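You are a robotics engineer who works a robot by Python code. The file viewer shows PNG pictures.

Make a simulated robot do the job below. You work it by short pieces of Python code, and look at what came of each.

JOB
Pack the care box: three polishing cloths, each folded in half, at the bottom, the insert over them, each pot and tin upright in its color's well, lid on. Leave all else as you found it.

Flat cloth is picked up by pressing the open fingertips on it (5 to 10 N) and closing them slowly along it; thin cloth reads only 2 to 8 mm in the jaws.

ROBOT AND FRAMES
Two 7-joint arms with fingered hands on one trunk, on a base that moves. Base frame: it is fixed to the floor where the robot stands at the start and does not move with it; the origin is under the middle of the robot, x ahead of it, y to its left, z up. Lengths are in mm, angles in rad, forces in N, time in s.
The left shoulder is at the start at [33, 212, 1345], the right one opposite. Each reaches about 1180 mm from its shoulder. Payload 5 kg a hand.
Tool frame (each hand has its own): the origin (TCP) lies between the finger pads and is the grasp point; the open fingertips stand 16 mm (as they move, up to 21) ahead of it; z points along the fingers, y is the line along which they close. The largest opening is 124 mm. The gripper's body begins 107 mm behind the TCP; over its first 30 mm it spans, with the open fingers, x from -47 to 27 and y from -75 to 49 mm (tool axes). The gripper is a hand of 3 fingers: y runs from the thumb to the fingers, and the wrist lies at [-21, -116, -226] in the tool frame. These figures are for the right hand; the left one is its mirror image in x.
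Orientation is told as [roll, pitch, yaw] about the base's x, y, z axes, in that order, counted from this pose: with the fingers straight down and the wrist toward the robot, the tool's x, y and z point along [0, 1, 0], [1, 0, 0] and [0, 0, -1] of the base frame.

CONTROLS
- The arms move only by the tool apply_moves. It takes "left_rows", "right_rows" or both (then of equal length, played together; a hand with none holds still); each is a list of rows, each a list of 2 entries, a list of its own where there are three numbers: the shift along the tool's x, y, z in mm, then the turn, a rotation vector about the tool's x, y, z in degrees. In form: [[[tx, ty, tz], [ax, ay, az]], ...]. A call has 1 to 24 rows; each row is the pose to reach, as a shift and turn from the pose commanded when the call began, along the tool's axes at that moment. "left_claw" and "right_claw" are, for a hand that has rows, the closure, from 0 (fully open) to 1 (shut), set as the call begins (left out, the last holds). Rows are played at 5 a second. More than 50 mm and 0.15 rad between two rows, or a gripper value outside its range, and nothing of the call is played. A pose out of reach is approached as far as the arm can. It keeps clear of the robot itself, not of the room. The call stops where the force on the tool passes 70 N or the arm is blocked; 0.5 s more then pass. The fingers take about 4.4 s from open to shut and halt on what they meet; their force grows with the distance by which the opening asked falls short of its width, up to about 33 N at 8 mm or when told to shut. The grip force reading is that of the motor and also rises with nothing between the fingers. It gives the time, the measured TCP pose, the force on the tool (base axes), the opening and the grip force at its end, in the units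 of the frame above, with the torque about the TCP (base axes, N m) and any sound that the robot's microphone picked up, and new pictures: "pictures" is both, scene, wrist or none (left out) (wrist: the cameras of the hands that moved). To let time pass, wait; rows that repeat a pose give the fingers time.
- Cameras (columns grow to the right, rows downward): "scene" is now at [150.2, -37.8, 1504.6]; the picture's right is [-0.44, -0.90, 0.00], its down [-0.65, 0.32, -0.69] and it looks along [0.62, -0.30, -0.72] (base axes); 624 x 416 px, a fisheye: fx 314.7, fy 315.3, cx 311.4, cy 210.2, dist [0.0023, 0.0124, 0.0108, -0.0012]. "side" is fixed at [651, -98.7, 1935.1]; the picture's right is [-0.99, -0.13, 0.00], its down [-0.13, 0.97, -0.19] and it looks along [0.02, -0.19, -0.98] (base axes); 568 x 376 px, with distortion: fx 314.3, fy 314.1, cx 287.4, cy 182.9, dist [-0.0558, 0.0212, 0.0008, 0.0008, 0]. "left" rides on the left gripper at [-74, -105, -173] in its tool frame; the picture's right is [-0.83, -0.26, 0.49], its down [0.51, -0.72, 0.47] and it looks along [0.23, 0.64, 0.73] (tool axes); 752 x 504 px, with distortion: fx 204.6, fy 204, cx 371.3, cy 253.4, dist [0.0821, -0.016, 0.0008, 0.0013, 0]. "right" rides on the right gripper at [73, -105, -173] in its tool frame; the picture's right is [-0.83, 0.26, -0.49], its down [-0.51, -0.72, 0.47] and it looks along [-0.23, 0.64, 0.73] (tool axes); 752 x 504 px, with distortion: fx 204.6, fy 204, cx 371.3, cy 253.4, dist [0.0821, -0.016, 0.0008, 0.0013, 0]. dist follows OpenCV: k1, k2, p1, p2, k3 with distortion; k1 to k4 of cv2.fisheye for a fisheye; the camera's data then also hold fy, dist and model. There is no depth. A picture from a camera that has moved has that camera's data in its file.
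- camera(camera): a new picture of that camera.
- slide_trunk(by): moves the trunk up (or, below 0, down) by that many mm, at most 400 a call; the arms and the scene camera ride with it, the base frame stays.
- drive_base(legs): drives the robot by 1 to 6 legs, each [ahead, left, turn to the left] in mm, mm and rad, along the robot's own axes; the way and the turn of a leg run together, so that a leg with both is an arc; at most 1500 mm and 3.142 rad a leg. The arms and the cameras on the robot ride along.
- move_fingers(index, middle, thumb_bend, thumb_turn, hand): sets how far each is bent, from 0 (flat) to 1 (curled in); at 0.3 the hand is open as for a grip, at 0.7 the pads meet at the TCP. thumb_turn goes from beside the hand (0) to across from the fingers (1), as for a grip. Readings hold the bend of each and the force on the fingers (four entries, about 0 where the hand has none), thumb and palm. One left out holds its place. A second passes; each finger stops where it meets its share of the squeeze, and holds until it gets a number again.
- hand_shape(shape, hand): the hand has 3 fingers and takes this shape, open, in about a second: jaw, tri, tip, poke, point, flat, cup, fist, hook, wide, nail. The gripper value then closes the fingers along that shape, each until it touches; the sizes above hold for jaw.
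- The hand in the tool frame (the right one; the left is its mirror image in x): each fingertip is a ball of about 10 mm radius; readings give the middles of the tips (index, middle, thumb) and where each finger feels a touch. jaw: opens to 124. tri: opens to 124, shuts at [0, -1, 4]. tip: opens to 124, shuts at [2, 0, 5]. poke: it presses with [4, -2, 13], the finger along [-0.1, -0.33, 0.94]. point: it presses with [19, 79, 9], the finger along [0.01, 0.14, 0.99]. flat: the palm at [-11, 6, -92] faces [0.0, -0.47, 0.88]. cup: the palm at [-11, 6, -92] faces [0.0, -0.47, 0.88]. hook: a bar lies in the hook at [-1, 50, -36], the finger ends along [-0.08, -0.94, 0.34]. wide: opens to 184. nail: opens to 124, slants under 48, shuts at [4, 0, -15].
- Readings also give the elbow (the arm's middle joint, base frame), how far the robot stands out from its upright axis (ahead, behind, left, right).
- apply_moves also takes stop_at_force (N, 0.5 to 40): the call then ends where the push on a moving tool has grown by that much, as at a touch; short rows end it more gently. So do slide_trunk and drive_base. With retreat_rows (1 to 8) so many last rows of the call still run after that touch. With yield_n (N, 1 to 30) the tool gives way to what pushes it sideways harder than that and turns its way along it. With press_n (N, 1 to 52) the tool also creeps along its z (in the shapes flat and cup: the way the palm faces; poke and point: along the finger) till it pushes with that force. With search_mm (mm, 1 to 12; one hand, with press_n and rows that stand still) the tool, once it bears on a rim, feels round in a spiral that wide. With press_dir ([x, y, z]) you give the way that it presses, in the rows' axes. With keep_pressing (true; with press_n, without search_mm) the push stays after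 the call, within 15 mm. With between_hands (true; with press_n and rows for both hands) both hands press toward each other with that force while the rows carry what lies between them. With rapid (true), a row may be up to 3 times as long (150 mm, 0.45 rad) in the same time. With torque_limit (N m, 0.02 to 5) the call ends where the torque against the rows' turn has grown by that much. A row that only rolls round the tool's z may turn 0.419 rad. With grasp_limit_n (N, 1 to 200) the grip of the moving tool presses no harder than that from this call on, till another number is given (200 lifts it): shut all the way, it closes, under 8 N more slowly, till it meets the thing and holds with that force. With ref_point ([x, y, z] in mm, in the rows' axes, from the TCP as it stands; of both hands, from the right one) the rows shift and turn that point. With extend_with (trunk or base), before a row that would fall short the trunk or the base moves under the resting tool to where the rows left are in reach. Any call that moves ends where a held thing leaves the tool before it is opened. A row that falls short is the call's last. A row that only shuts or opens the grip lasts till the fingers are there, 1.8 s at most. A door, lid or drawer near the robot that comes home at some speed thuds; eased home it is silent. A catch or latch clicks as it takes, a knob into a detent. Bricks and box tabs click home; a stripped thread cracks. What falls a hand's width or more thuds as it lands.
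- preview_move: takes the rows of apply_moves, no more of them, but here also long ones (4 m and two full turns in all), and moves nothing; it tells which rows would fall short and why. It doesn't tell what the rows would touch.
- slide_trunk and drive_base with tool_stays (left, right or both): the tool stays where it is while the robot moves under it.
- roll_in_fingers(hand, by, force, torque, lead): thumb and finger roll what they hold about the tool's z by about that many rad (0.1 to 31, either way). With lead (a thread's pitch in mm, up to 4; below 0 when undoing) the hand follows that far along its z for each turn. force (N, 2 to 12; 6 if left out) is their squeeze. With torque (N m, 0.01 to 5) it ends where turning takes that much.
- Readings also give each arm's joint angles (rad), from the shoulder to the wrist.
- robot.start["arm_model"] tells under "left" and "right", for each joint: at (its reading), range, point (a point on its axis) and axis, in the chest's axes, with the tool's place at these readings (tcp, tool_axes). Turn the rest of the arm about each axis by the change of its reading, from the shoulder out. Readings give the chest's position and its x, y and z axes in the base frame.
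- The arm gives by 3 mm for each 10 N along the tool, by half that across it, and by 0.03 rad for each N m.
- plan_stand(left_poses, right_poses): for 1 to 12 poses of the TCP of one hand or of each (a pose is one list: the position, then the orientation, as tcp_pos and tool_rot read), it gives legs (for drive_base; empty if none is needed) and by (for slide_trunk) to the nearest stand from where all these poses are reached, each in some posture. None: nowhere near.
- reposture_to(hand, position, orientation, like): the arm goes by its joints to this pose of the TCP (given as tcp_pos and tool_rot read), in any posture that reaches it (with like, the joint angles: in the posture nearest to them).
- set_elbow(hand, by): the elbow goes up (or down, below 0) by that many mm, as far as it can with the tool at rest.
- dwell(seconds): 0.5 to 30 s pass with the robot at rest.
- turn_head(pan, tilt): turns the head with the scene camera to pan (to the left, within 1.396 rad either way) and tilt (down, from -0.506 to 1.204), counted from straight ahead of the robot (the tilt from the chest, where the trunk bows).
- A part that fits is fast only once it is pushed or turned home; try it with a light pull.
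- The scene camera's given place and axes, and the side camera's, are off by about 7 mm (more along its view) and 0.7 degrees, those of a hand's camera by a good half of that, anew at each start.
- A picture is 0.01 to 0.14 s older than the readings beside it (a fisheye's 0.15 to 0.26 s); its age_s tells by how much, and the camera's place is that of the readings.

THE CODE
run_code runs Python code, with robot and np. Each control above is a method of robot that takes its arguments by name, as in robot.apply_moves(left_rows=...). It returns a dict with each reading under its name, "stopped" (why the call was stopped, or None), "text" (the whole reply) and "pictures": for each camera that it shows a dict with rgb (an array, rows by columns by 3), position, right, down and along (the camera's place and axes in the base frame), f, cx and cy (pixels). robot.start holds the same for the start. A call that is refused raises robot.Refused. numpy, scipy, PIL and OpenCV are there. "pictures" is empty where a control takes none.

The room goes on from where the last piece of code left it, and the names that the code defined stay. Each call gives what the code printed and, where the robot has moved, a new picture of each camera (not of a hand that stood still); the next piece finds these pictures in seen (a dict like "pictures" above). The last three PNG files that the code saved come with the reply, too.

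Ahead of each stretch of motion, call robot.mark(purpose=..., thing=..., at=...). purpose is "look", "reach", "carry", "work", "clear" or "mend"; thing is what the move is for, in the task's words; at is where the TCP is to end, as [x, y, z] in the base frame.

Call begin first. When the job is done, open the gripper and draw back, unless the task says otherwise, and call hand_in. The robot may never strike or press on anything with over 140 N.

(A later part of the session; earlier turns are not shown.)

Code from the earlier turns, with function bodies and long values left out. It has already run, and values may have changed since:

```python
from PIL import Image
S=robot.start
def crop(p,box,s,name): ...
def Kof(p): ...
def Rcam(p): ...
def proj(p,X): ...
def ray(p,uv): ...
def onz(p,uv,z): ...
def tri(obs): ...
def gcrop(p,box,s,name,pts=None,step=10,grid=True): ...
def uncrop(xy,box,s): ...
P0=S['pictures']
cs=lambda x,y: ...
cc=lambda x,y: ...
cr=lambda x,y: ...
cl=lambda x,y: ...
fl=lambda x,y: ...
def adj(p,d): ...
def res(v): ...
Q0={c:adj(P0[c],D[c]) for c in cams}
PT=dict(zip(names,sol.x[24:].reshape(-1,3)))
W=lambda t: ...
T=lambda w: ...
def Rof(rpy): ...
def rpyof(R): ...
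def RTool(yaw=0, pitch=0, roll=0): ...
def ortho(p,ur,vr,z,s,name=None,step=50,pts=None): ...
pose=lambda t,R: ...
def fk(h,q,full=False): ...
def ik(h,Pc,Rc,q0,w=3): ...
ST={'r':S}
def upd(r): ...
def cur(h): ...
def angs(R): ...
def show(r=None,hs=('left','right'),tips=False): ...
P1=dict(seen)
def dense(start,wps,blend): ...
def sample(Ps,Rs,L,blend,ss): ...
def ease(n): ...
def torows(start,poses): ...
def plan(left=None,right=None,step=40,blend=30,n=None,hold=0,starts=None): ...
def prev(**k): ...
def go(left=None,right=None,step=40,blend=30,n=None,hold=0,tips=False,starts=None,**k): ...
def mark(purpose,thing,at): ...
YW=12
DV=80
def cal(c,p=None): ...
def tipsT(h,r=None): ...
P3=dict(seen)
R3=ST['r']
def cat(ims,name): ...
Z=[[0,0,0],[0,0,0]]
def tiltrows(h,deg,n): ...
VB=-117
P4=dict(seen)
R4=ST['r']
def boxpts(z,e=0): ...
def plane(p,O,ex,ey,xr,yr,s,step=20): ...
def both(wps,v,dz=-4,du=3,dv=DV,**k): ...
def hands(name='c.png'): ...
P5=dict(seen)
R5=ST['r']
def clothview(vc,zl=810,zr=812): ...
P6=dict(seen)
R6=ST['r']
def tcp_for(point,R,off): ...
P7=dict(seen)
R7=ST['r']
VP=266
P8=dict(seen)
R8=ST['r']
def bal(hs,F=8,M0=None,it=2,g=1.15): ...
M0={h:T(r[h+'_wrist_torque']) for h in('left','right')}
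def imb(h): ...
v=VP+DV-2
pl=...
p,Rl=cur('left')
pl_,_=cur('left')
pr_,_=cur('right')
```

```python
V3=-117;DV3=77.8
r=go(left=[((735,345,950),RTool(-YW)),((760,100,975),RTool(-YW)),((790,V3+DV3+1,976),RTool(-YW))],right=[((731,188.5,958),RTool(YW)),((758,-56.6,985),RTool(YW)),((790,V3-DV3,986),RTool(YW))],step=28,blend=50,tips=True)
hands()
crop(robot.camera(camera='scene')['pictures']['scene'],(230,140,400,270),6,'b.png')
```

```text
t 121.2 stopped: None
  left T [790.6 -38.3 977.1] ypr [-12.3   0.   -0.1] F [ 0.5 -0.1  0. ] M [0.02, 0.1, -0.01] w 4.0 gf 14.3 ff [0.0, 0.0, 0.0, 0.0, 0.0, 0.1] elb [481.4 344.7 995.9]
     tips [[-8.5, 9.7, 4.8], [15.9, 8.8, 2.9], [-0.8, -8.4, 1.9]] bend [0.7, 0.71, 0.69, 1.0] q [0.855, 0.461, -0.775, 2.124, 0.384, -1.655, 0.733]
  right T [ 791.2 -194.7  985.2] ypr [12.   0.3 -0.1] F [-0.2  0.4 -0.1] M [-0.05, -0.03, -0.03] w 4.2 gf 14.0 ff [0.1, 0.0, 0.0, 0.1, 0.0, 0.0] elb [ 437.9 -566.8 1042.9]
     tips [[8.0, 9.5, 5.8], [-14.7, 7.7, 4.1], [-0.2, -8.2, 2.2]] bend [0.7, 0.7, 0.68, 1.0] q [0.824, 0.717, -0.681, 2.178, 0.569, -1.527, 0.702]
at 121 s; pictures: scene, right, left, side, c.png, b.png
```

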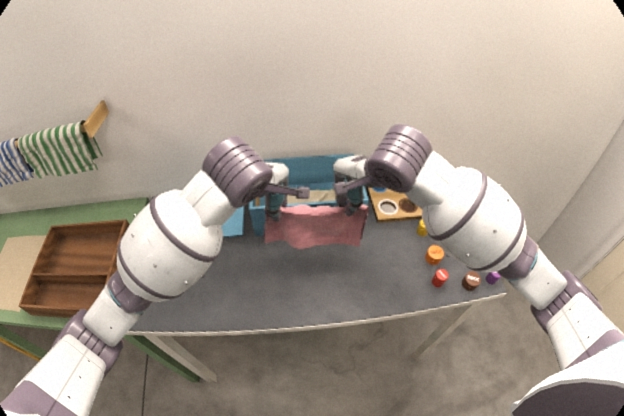

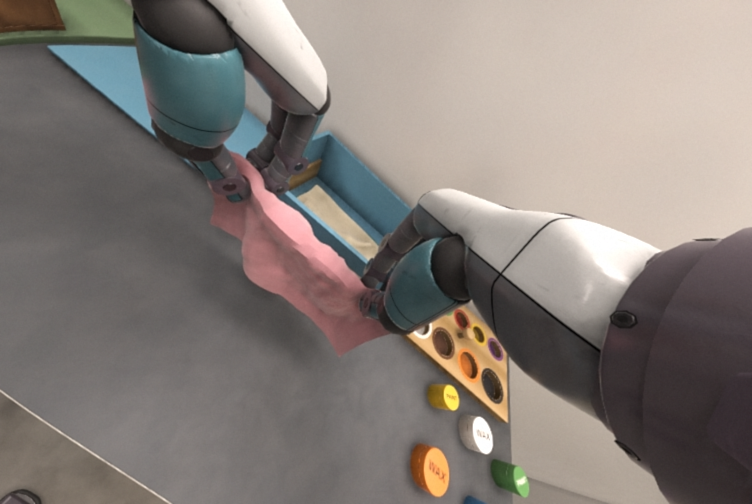

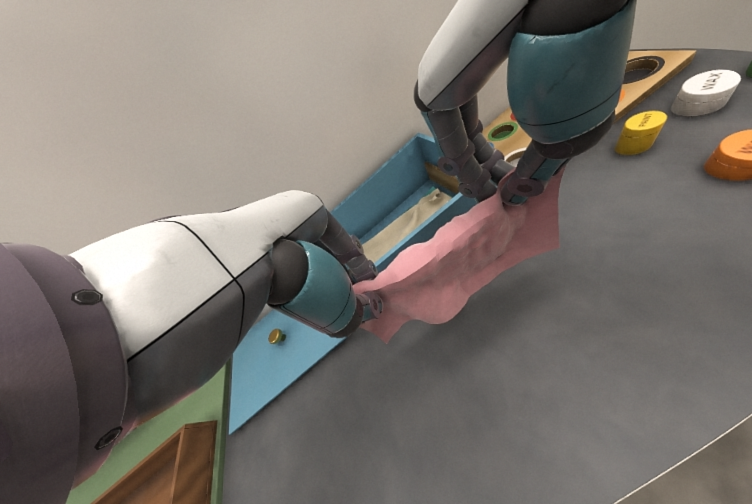

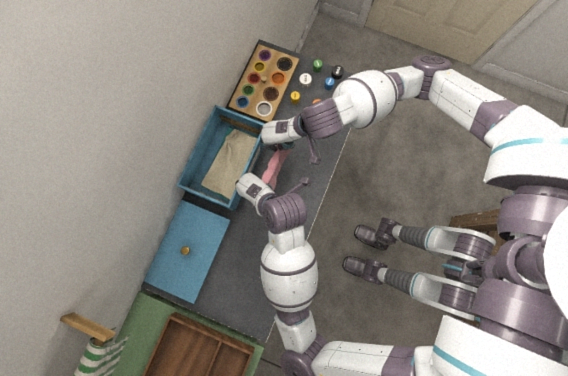

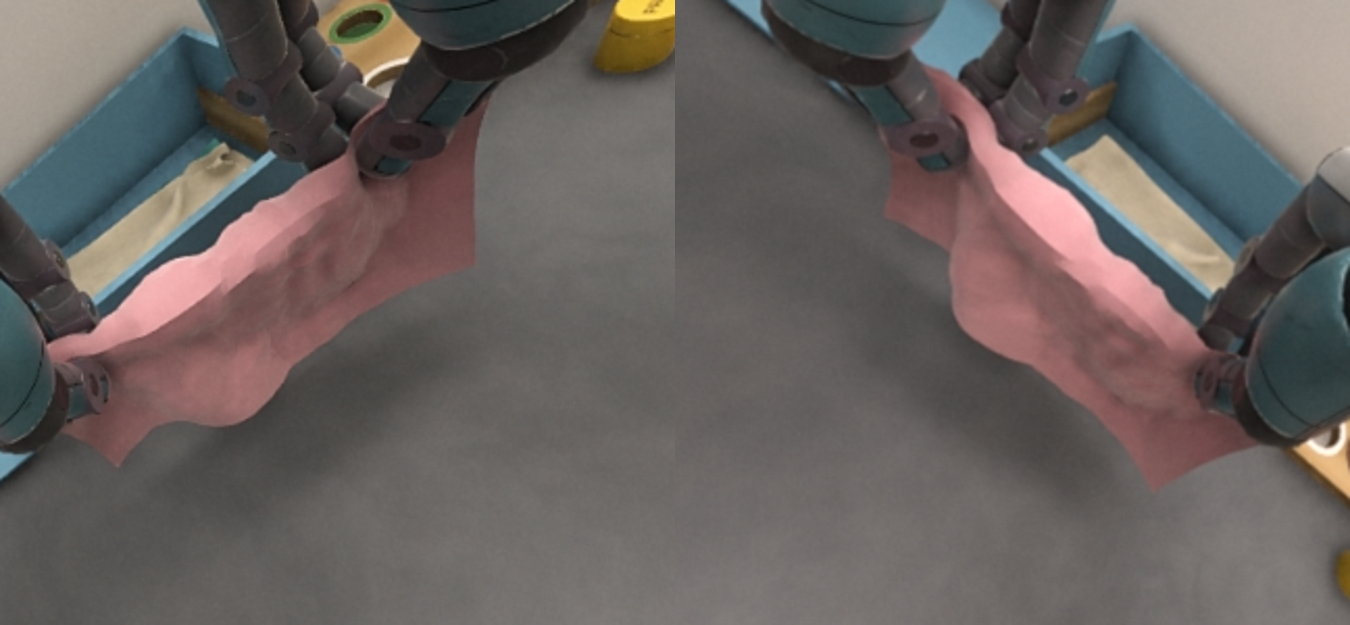

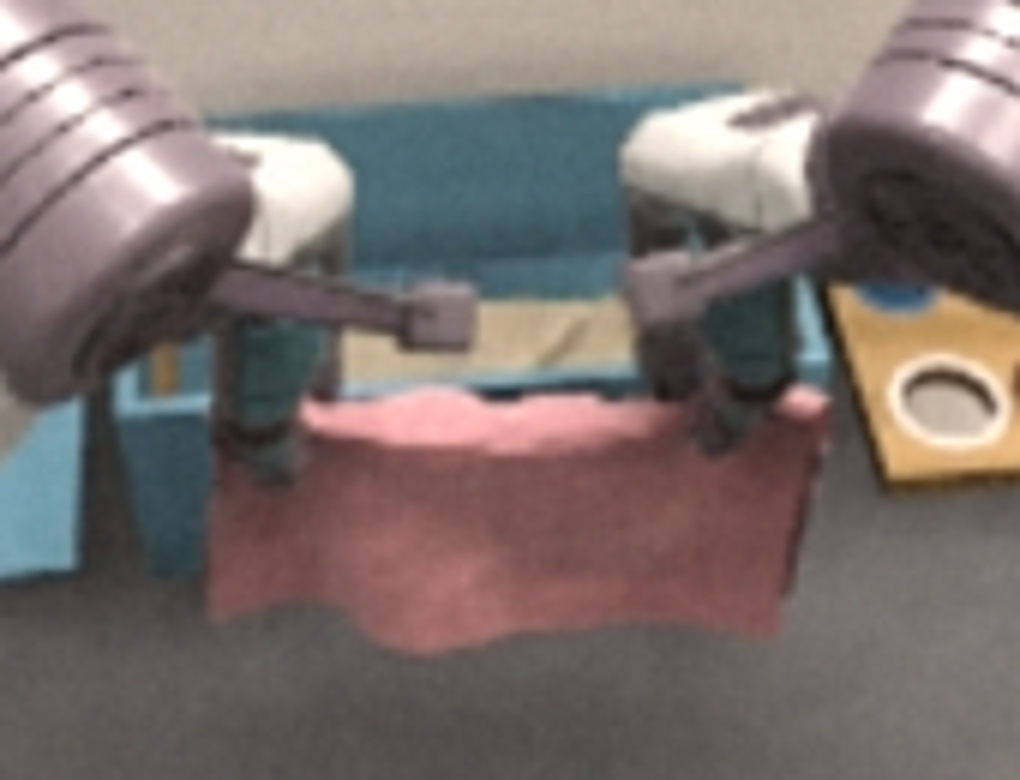

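```python
mark('carry','pink polishing cloth',(984,V3,850))
pl=both([(880,974,0),(926,921,0),(952,888,-3),(973,869,-8),(986,852,-12)],V3,du=2,dv=DV3)
pl['left']=[((p[0]+du,p[1],p[2]+dz),R) for (p,R),du,dz in zip(pl['left'],(0,0,-2,-5,-7),(-2,-5,-6,-4,-1))]
r=go(**pl,step=16,blend=25)
hands()
cat([ortho(cal('left'),(840,1080),(-300,60),828,1.9),ortho(cal('right'),(840,1080),(-300,60),831,1.9)],'a.png')
```

```text
t 125.5 stopped: None
  left T [980.3 -37.  847.1] ypr [-11.8 -11.7  -0.1] F [ 0.2 -0.4  0.5] M [0.07, 0.07, 0.03] w 4.0 gf 13.7 ff [0.1, 0.0, 0.0, 0.0, 0.0, 0.1] elb [494.6 301.8 985. ]
  right T [ 986.9 -193.7  852.9] ypr [ 12.2 -12.3   0.1] F [-0.2  0.   0.3] M [-0.03, -0.02, -0.01] w 4.2 gf 13.7 ff [0.0, 0.0, 0.0, 0.0, 0.0, 0.1] elb [ 467.2 -493.1 1005. ]
at 125 s; pictures: scene, right, left, side, c.png, a.png
```

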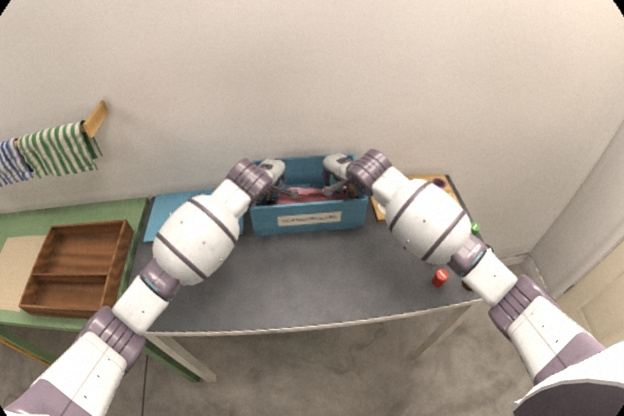

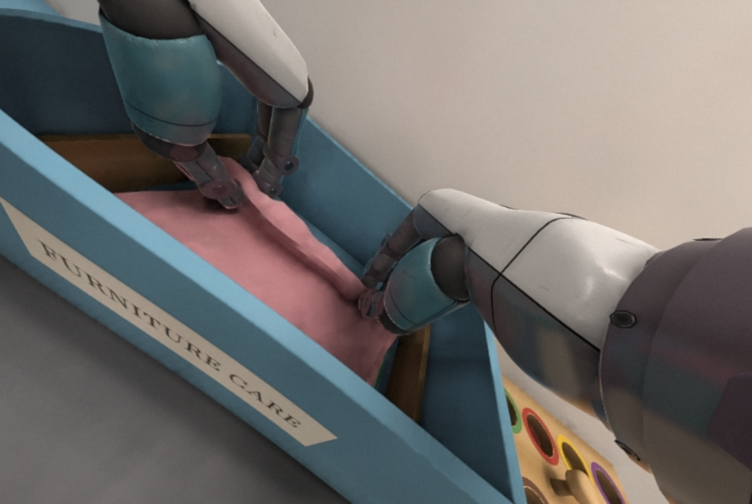

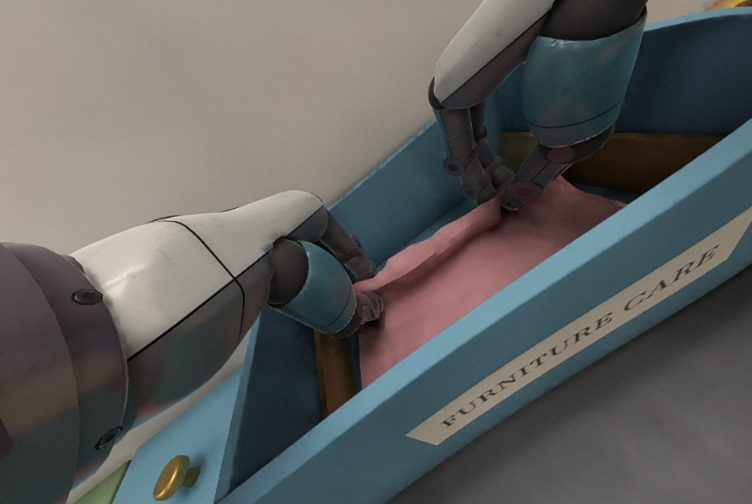

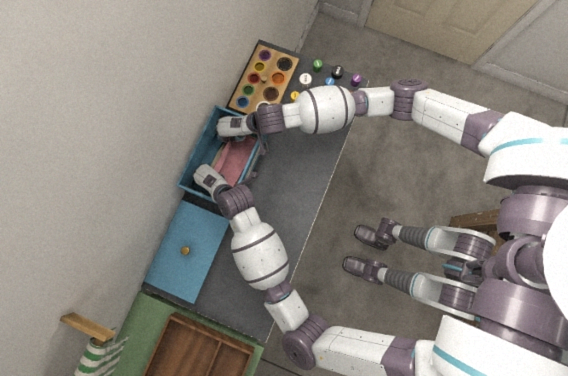

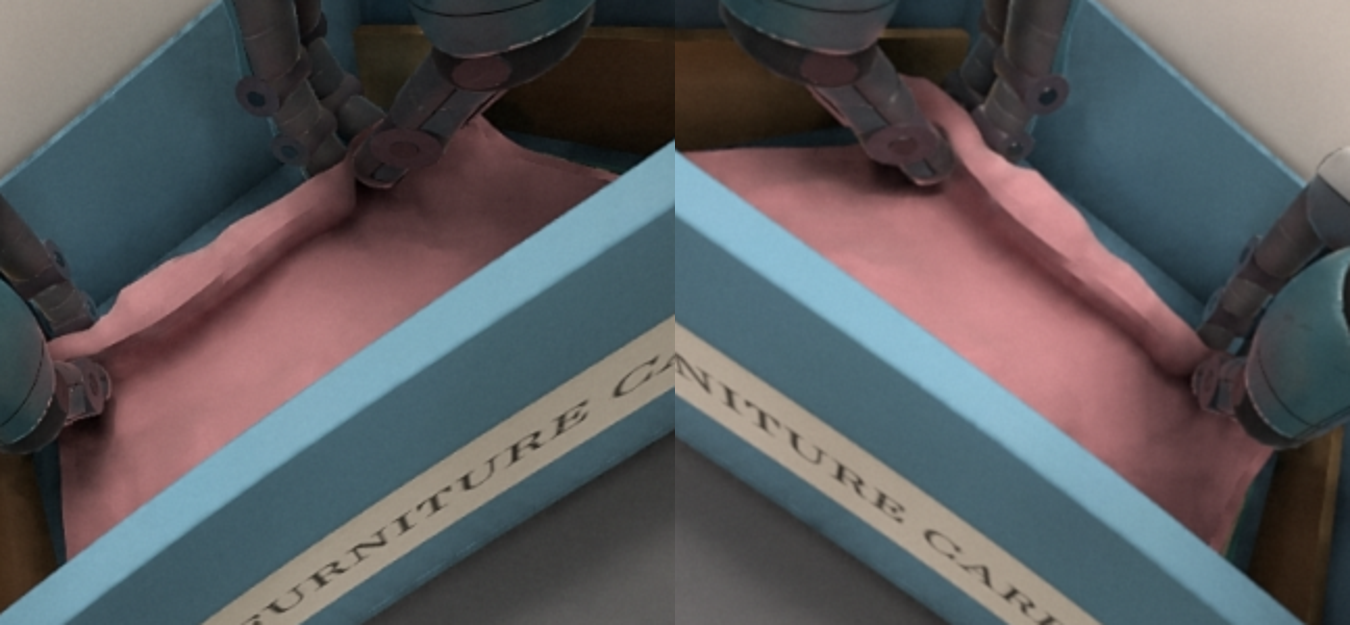

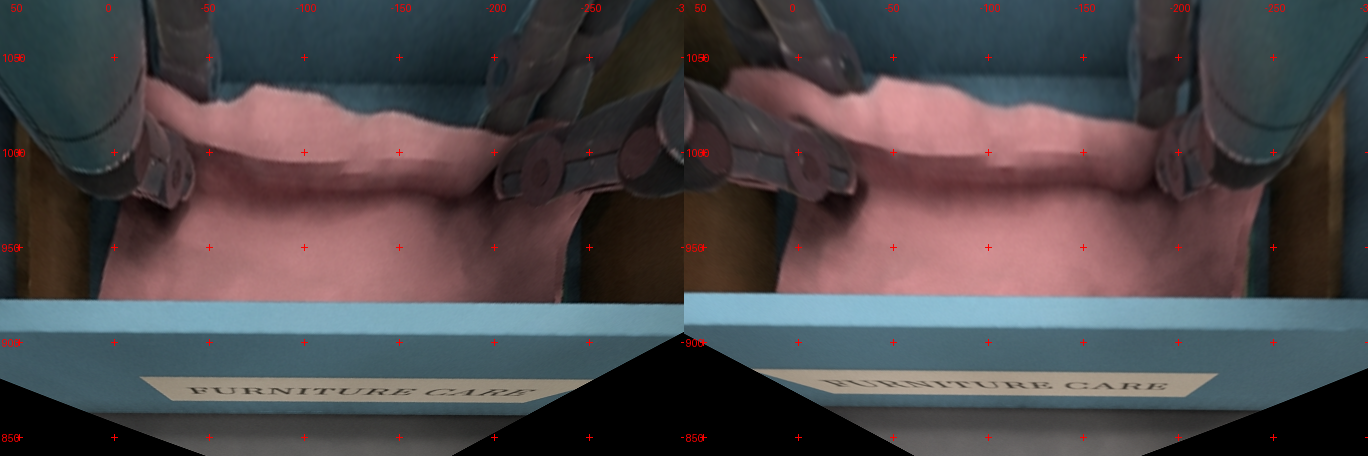

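```python
mark('clear','pink polishing cloth',(966,V3,975))
pl_,Rl=cur('left');pr_,Rr=cur('right')
r=go(left=[(pl_+[5,0,7],Rl)],right=[(pr_+[-1,0,3],Rr)],n=5,left_claw=.8,right_claw=.82)
hands()
```

```text
t 126.9 stopped: None
  left T [985.2 -36.5 852.9] ypr [-11.8 -11.7  -0.1] F [ 0.3 -0.4  0. ] M [0.07, 0.04, 0.04] w 26.5 gf 0.1 ff [0.0, 0.0, 0.0, 0.0, 0.1, 0.0] elb [499.1 299.6 988.1]
  right T [ 985.6 -193.5  856.3] ypr [ 12.2 -12.3   0.1] F [-0.2  0.4 -0.1] M [-0.06, -0.06, -0.04] w 24.1 gf 0.1 ff [0.0, 0.0, 0.0, 0.0, 0.1, 0.0] elb [ 466.6 -494.5 1006.1]
at 127 s; pictures: scene, right, left, side, c.png
```

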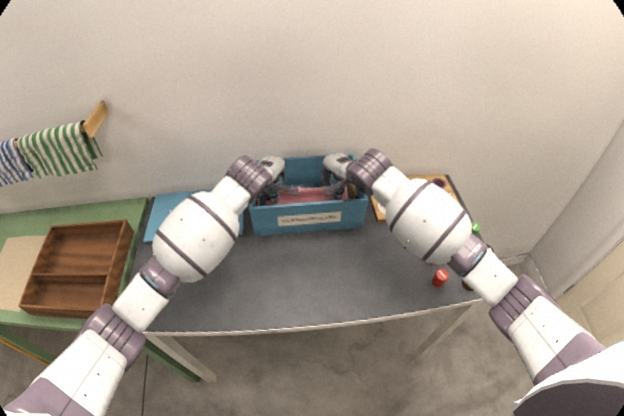

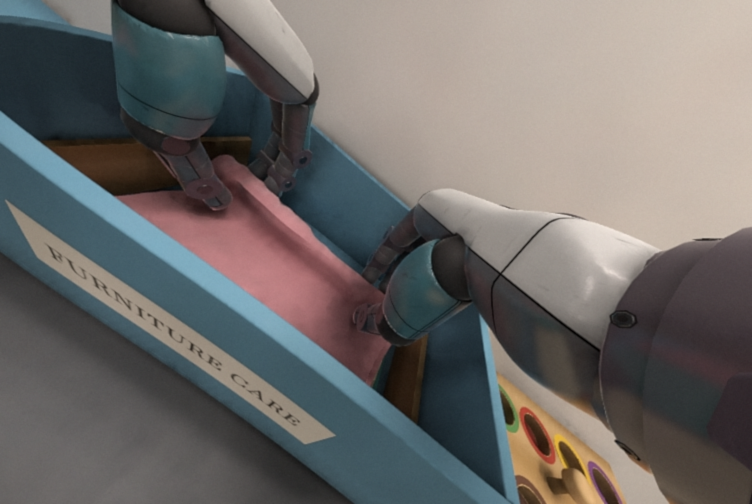

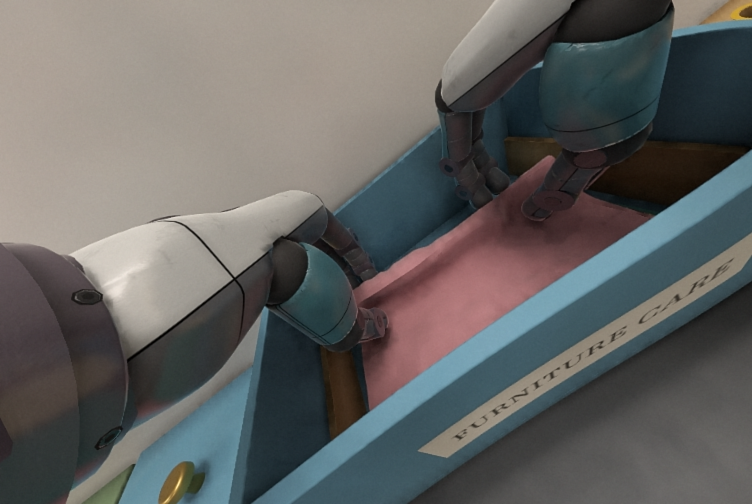

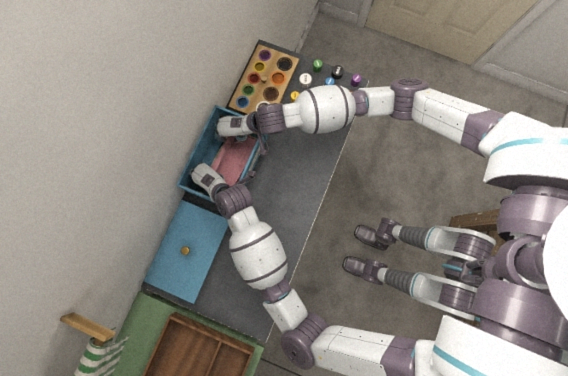

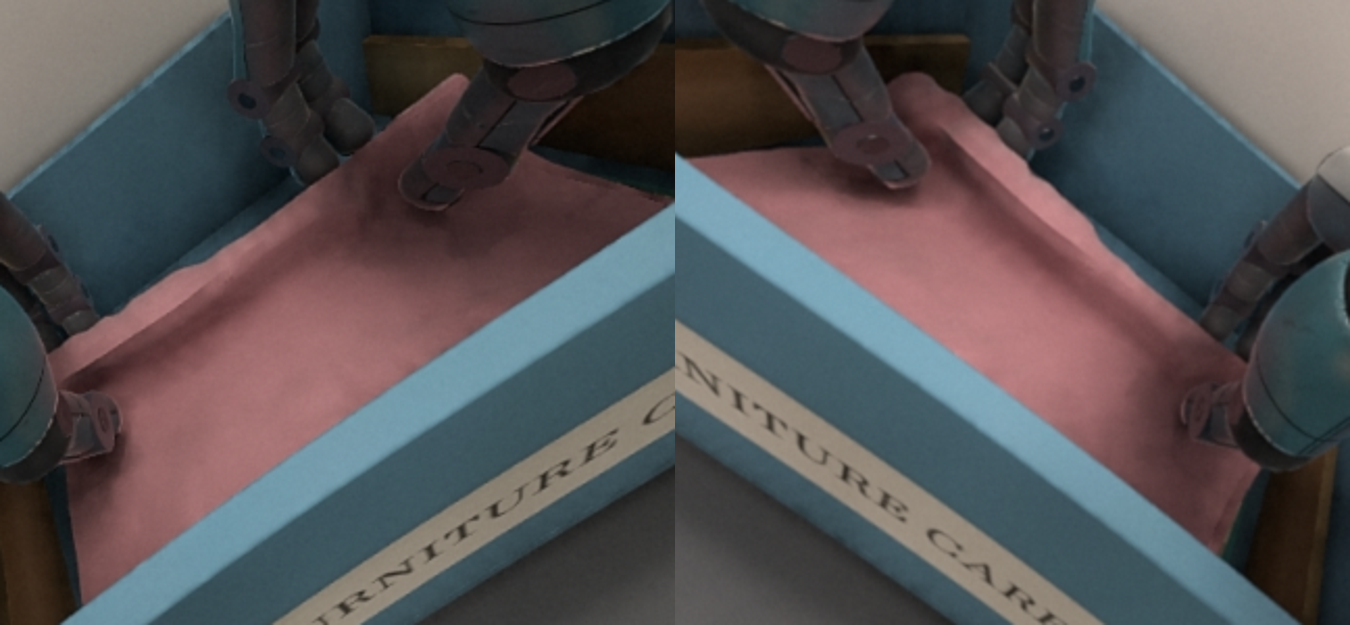

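```python
r=go(**both([(990,868,-18),(992,900,-18)],V3,du=1,dv=DV3,dz=-3),step=12)
hands('b.png')
r=go(**both([(985,935,-10),(968,975,0)],V3,dv=DV3),step=25)
hands()
P9=dict(seen);R9=ST['r']
cat([ortho(cal('left'),(840,1080),(-300,60),828,1.9),ortho(cal('right'),(840,1080),(-300,60),831,1.9)],'a.png')
```

```text
t 128.8 stopped: None
  left T [992.6 -38.4 897.5] ypr [-11.9 -18.    0.1] F [ 0.4 -0.5  0. ] M [0.07, 0.04, 0.05] w 26.5 gf 0.0 ff [0.0, 0.0, 0.0, 0.0, 0.0, 0.0] elb [494.5 305.5 987. ]
  right T [ 991.9 -195.5  899.7] ypr [ 12.  -17.7  -0. ] F [-0.3  0.3  0. ] M [-0.05, -0.03, -0.04] w 24.1 gf 0.1 ff [0.0, 0.0, 0.0, 0.1, 0.1, 0.0] elb [ 461.2 -501.9 1007. ]
t 130.4 stopped: None
  left T [970.9 -38.5 970.8] ypr [-12.1  -0.1  -0.2] F [ 0.1 -0.1 -0.1] M [0.01, 0.02, 0.0] w 26.5 gf 0.1 ff [0.0, 0.0, 0.0, 0.1, 0.1, 0.0] elb [ 559.1  291.3 1041.9]
  right T [ 967.1 -194.4  973.8] ypr [11.9 -0.3  0.1] F [-0.3  0.3 -0.3] M [-0.06, -0.07, -0.04] w 24.1 gf 0.1 ff [0.0, 0.0, 0.0, 0.0, 0.0, 0.1] elb [ 525.5 -498.  1060.9]
at 130 s; pictures: scene, right, left, side, b.png, c.png, a.png
```

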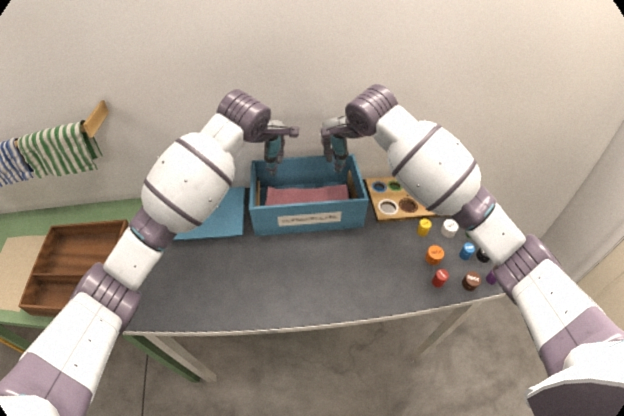

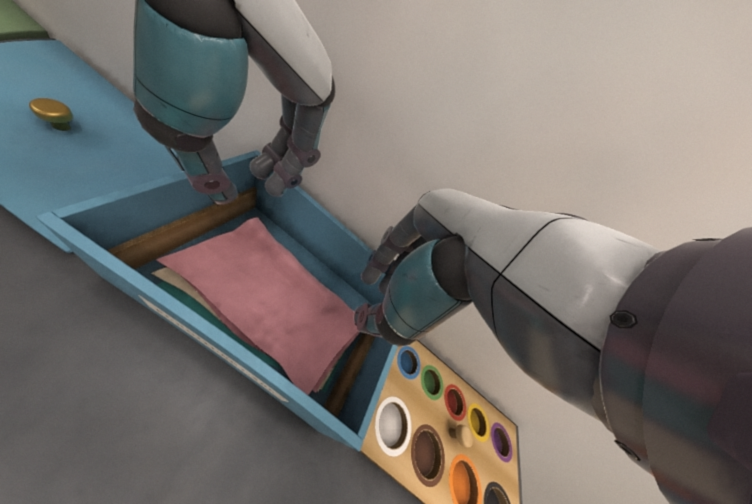

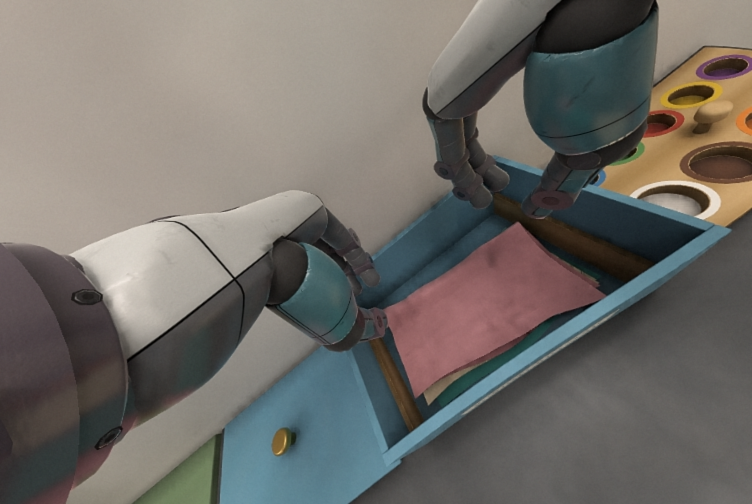

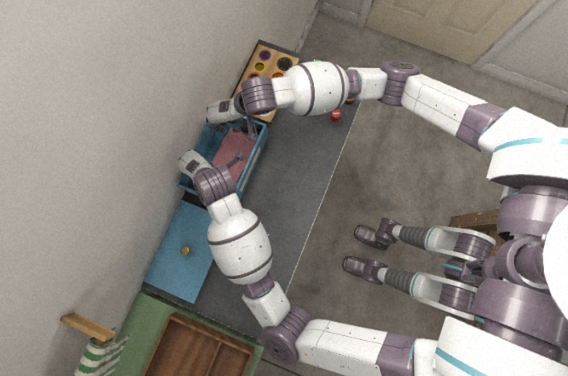

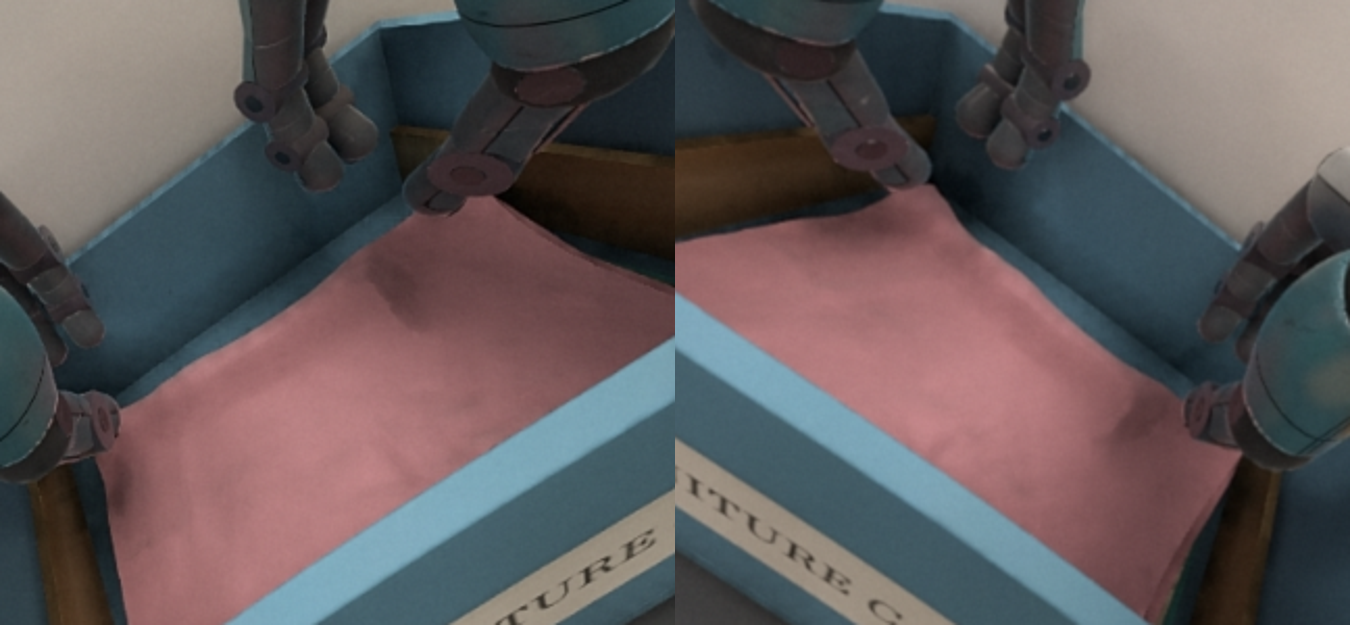

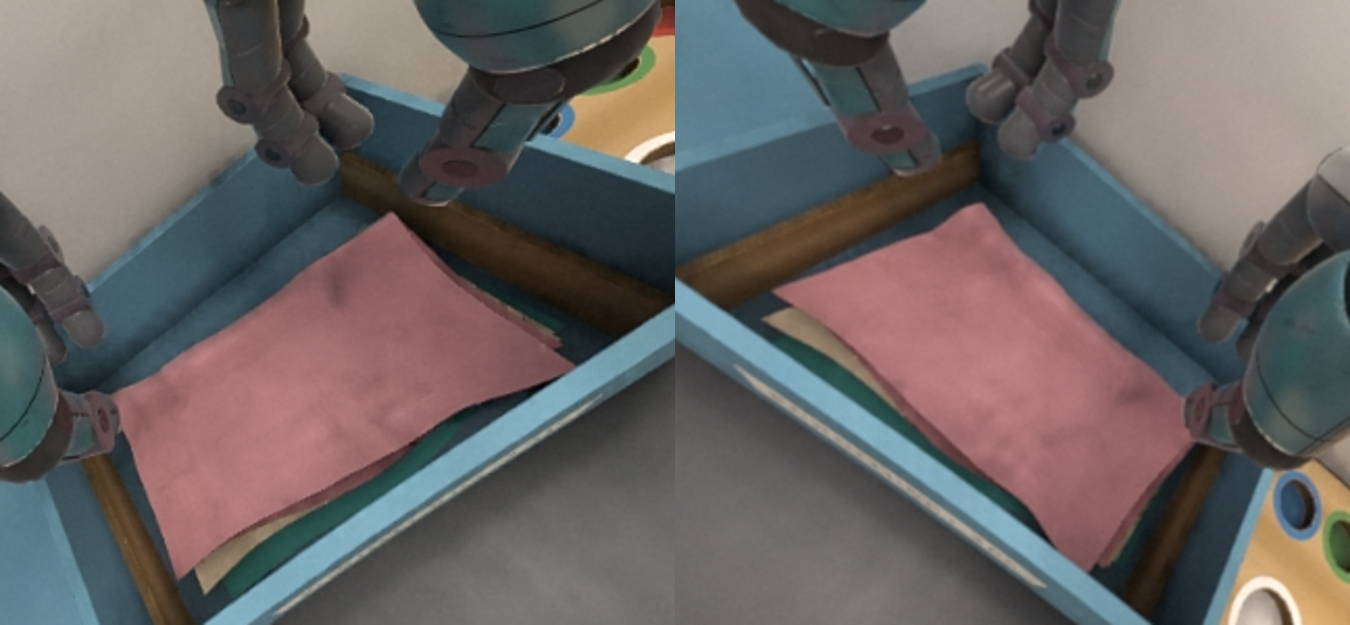

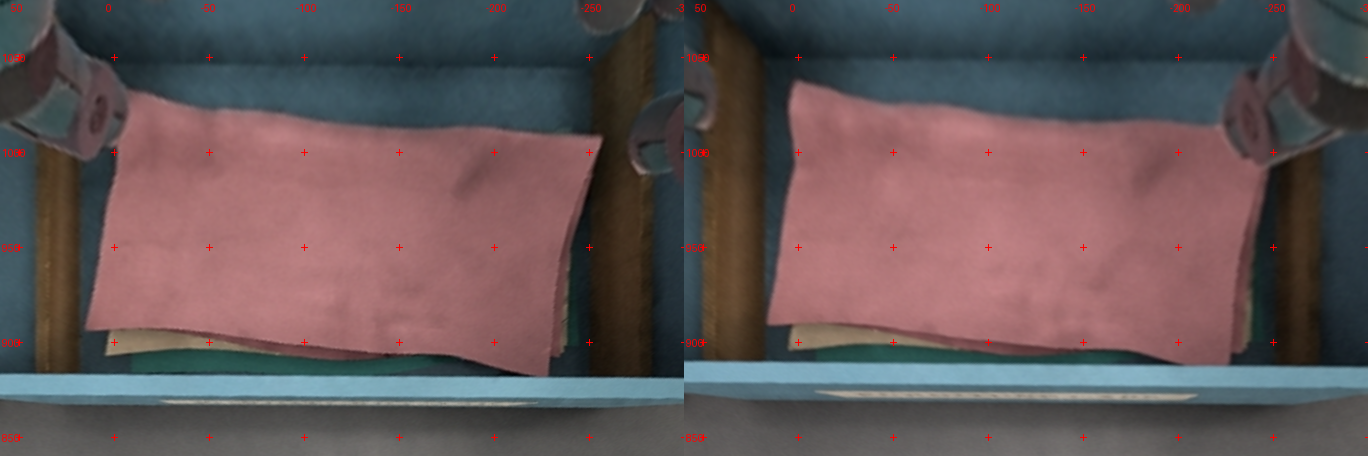

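```python
ortho(cal('right',P9['right']),(850,1070),(-630,-280),827,3.6,'a.png',step=20)
ortho(cal('right',P4['right']),(600,1070),(-650,-280),827,2.4,'b.png',step=50)
cat([Image.fromarray(P9['left']['rgb']).crop((620,30,752,230)).resize((660,1000),Image.BICUBIC),Image.fromarray(P9['right']['rgb']).crop((350,320,540,504)).resize((760,736),Image.BICUBIC)],'c.png')
```

```text
at 130 s; pictures: a.png, b.png, c.png
```

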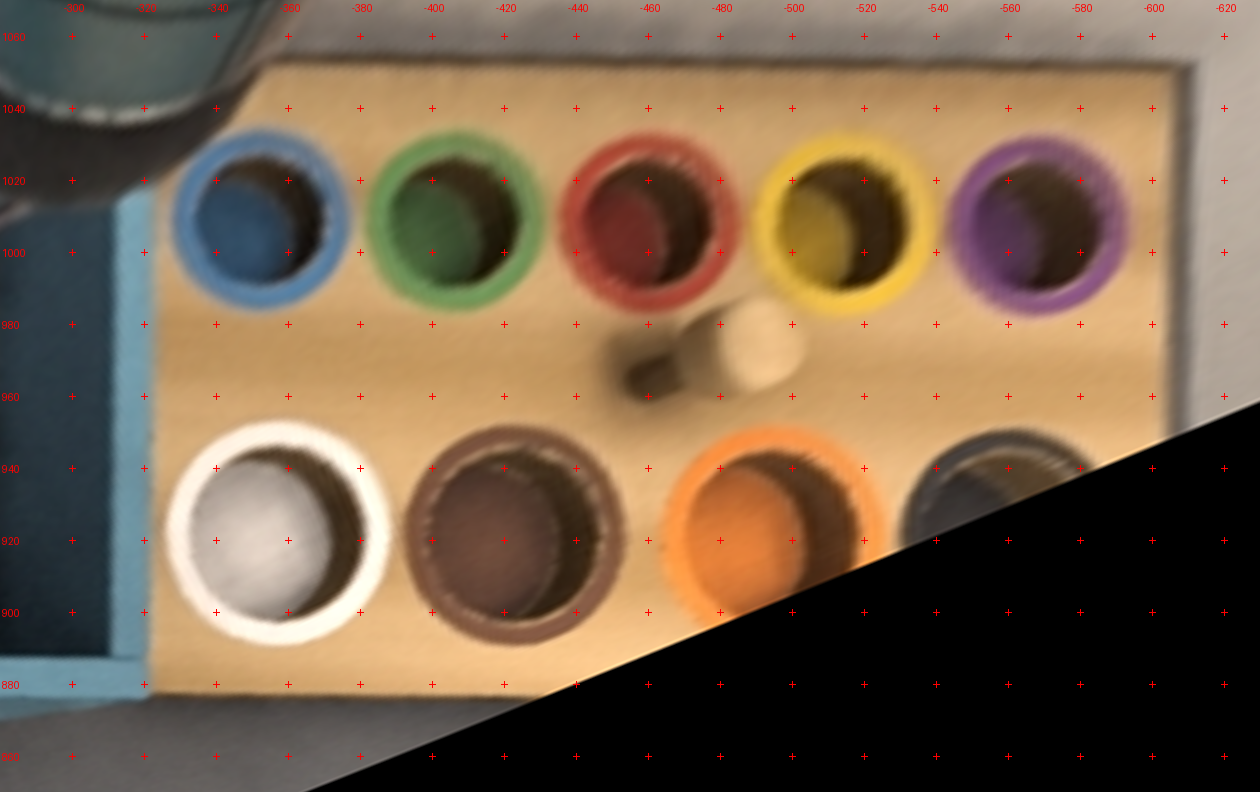

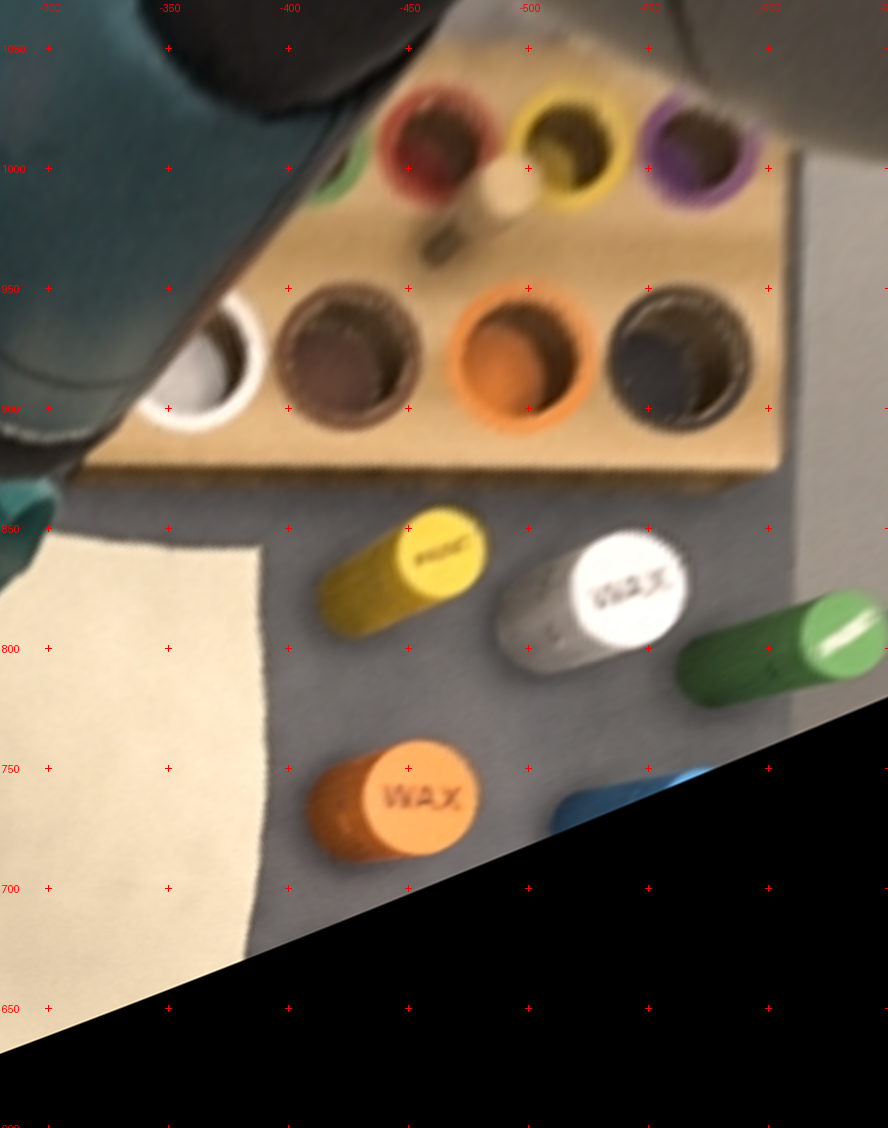

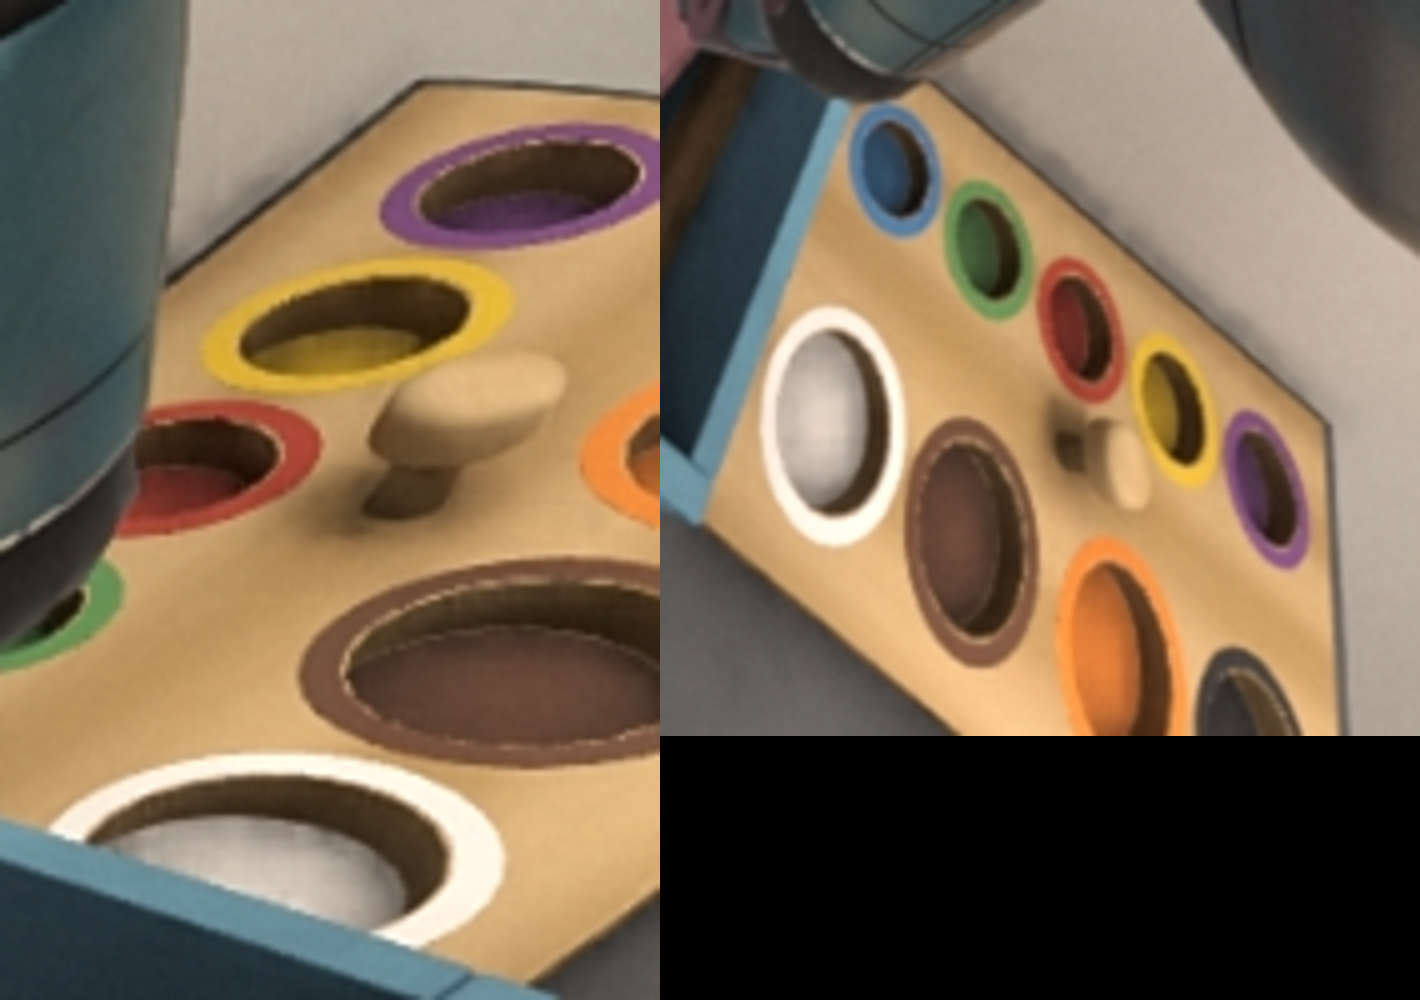

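```python
from scipy.ndimage import map_coordinates, gaussian_filter
def capsules(h,r):
    sx=1 if h=='right' else -1
    tp=np.array(r[h+'_fingertips']);m=np.array([sx,1,1])
    C=[]
    for i,x in((0,10),(1,-18)):
        t=tp[i];C+=[(t,t+[0,14,-8],13),(t+[0,14,-8],np.array([x*sx,(t[1]+20)*.55+22,-35]),15),(np.array([x*sx,(t[1]+20)*.55+22,-35]),np.array([x*sx,38,-85]),18)]
    t=tp[2];k=np.array([0,t[1]*.55-24,-60])
    C+=[(t,k*[1,1,1]*.45+t*.55,16),(t*.55+k*.45,k,18),(k,np.array([0,-38,-105]),26),(np.array([-4*sx,25,-95]),np.array([-10*sx,-60,-165]),40),(np.array([-10*sx,-60,-165]),np.array([-21*sx,-116,-226]),55)]
    P=np.array(r[h+'_tcp_pos']);R=Rof(r[h+'_tool_rot'])
    return [(P+R@a,P+R@b,rad) for a,b,rad in C]
def occluded(o,X,caps):
    occ=np.zeros(len(X),bool);d=X-o;L=np.linalg.norm(d,axis=1);d=d/L[:,None]
    for a,b,rad in caps:
        for s in np.linspace(0,1,max(2,int(np.linalg.norm(b-a)/6))):
            c=a+(b-a)*s-o;t=np.clip(d@c,0,L);occ|=np.linalg.norm(c-d*t[:,None],axis=1)<rad+2
    return occ
def hitbox(o,X,lo,hi):
    o=T(o);X=T(X);d=X-o
    with np.errstate(all='ignore'):
        t1=(lo-o)/d;t2=(hi-o)/d
    tn=np.minimum(t1,t2).max(1);tf=np.maximum(t1,t2).min(1)
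    return (tn<tf)&(tn<.995)&(tf>0)
def rot2(a): c,s=np.cos(a),np.sin(a);return np.array([[c,-s,0],[s,c,0],[0,0,1]])
def seg(a,b,n): 
    t=np.linspace(.04,.96,n)[:,None];a=np.array(a,float);b=np.array(b,float);return a+(b-a)*t,np.tile((b-a)/np.linalg.norm(b-a),(n,1))
def rect(w,l,z,n=(14,20)):
    c=[(-w/2,l/2,z),(-w/2,-l/2,z),(w/2,-l/2,z),(w/2,l/2,z)]
    s=[seg(c[i],c[(i+1)%4],n[1] if i%2==0 else n[0]) for i in range(4)]
    return np.vstack([x[0] for x in s]),np.vstack([x[1] for x in s])
def circ(c,r,n=20):
    a=np.arange(n)*2*np.pi/n;return np.array(c)+r*np.stack([np.cos(a),np.sin(a),0*a],1),np.stack([-np.sin(a),np.cos(a),0*a],1)
WELLS=['blue','green','red','yellow','purple','white','brown','orange','black']
def wellpos(G): return {**{n:np.array([G['wb'],G['sb']*(2-i),0]) for i,n in enumerate(WELLS[:5])},**{n:np.array([G['wf'],G['sf']*(1.5-i),0]) for i,n in enumerate(WELLS[5:])}}
G=dict(bu=959.,bv=-117.,ba=0.,bW=191.,bL=301.,bt=7.,bz=923.,iu=960.,iv=-457.,ia=0.,iW=173.,iL=284.,iz=827.,wb=43.,wf=-43.,sb=53.5,sf=68.,rb=25.,rf=31.,pr=16.5,tr=22.5,pz=846.,tz=838.,lu=960.,lv=224.,la=0.,lW=191.,lL=301.,lz=820.)
for n in WELLS:
    if n in PT: t=T(PT[n])
    else: t=T(onz(Q0['side'],cs(752,175),845))
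    G[n+'_u'],G[n+'_v']=t[:2]
def m_box(G):
    out=[]
    for e in(0,2*G['bt']):
        p,t=rect(G['bW']-e,G['bL']-e,0);R=rot2(G['ba']);out.append((p@R.T+[G['bu'],G['bv'],G['bz']],t@R.T))
    return np.vstack([o[0] for o in out]),np.vstack([o[1] for o in out])
def m_ins_local(G,edges=True):
    out=[rect(G['iW'],G['iL'],0)] if edges else []
    for i,(n,c) in enumerate(wellpos(G).items()): out.append(circ(c,G['rb'] if i<5 else G['rf']))
    return np.vstack([o[0] for o in out]),np.vstack([o[1] for o in out])
def m_ins(G):
    p,t=m_ins_local(G);R=rot2(G['ia']);return p@R.T+[G['iu'],G['iv'],G['iz']],t@R.T
def m_pots(G):
    out=[circ((G[n+'_u'],G[n+'_v'],G['pz'] if i<5 else G['tz']),G['pr'] if i<5 else G['tr']) for i,n in enumerate(WELLS)]
    return np.vstack([o[0] for o in out]),np.vstack([o[1] for o in out])
def m_lid(G):
    p,t=rect(G['lW'],G['lL'],0);R=rot2(G['la']);return p@R.T+[G['lu'],G['lv'],G['lz']],t@R.T
def model(G):
    o=[m_box(G),m_ins(G),m_pots(G),m_lid(G)];return np.vstack([x[0] for x in o]),np.vstack([x[1] for x in o]),np.concatenate([np.full(len(x[0]),i) for i,x in enumerate(o)])
def findedges(p,X,Tn,w,ok,thr=7):
    img=p.get('_f')
    if img is None: img=gaussian_filter(np.sqrt(p['rgb'].astype(float)*255),(.6,.6,0))
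    c=(X-p['position'])@Rcam(p).T
    ok=ok&(c[:,2]>10)&(np.hypot(c[:,0],c[:,1])<1.95*c[:,2])
    uv=proj(p,X);t=proj(p,X+Tn*.5)-uv;t/=np.linalg.norm(t,axis=1)[:,None]+1e-9;nn=np.stack([-t[:,1],t[:,0]],1)
    H,Wd=img.shape[:2];ok&=(uv[:,0]>4)&(uv[:,0]<Wd-5)&(uv[:,1]>4)&(uv[:,1]<H-5)
    s=np.arange(-w-.5,w+.51,.25);Pp=np.nan_to_num(uv[:,None]+s[None,:,None]*nn[:,None]).clip(-5,1000)
    prof=np.stack([sum(map_coordinates(img[...,k],[Pp[...,1]+d*np.nan_to_num(t[:,1:2]),Pp[...,0]+d*np.nan_to_num(t[:,0:1])],order=1,mode='nearest') for d in(-.7,0,.7))/3 for k in range(3)],-1)
    g=np.linalg.norm(prof[:,4:]-prof[:,:-4],axis=2);ss=s[2:-2]
    gw=g*np.exp(-.25*(ss/w)**2);i=gw.argmax(1);ar=np.arange(len(i));ok&=(i>0)&(i<len(ss)-1)&(g[ar,i]>thr)
    i=i.clip(1,len(ss)-2);a,b,c_=g[ar,i-1],g[ar,i],g[ar,i+1];off=ss[i]+.25*np.clip(.5*(a-c_)/(a-2*b+c_-1e-9),-1,1)
    return ok,uv+off[:,None]*nn,nn
R1={'right_tcp_pos':[410.7,-744.9,1014.2],'right_tool_rot':[0.007,-0.005,-0.252],'right_fingertips':S['right_fingertips'],'left_tcp_pos':[758.6,-80.2,949.8],'left_tool_rot':[0,0,0],'left_fingertips':S['left_fingertips']}
VIEWS=[('right',P0,S),('right',P1,R1),('right',P3,R3),('right',P4,R4),('right',P5,R5),('right',P6,R6),('right',P7,R7),('right',P8,R8),('right',P9,R9),
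       ('left',P0,S),('left',P3,R3),('left',P4,R4),('left',P5,R5),('left',P6,R6),('left',P7,R7),('left',P8,R8),('left',P9,R9)]
def vis(p,r,X,kind):
    o=np.array(p['position']);ok=~occluded(o,X,capsules('left',r)+capsules('right',r))
    ok&=(kind==0)|~hitbox(o,X,np.array([861,-270,800]),np.array([1057,36,925]))
    return ok
def camadj(p,dc,dv):
    R=Rcam(p);return adj(p,np.r_[R.T@dc[:3]+dv[:3],R.T@dc[3:]+dv[3:]])
def overlay(p,X,ok,name,box=None,s=2,E=None):
    from PIL import ImageDraw
    box=box or (0,0,p['rgb'].shape[1],p['rgb'].shape[0]);im=Image.fromarray(p['rgb']).crop(box);im=im.resize((int(im.width*s),int(im.height*s)),Image.BICUBIC);d=ImageDraw.Draw(im)
    for (u,v) in proj(p,X[ok]):
        x=(u+.5-box[0])*s;y=(v+.5-box[1])*s;d.ellipse([x-1,y-1,x+1,y+1],fill='red')
    if name: im.save(name)
    return im
X,Tn,kind=model(G);X=W(X);Tn=W(Tn)
ims=[overlay(cal(c,P[c]),X,vis(cal(c,P[c]),r,X,kind),None,s=1.8) for c,P,r in(VIEWS[8],VIEWS[1],VIEWS[13])]
for i,im in enumerate(ims): im.save('abc'[i]+'.png')
```

```text
at 130 s; pictures: a.png, b.png, c.png
```

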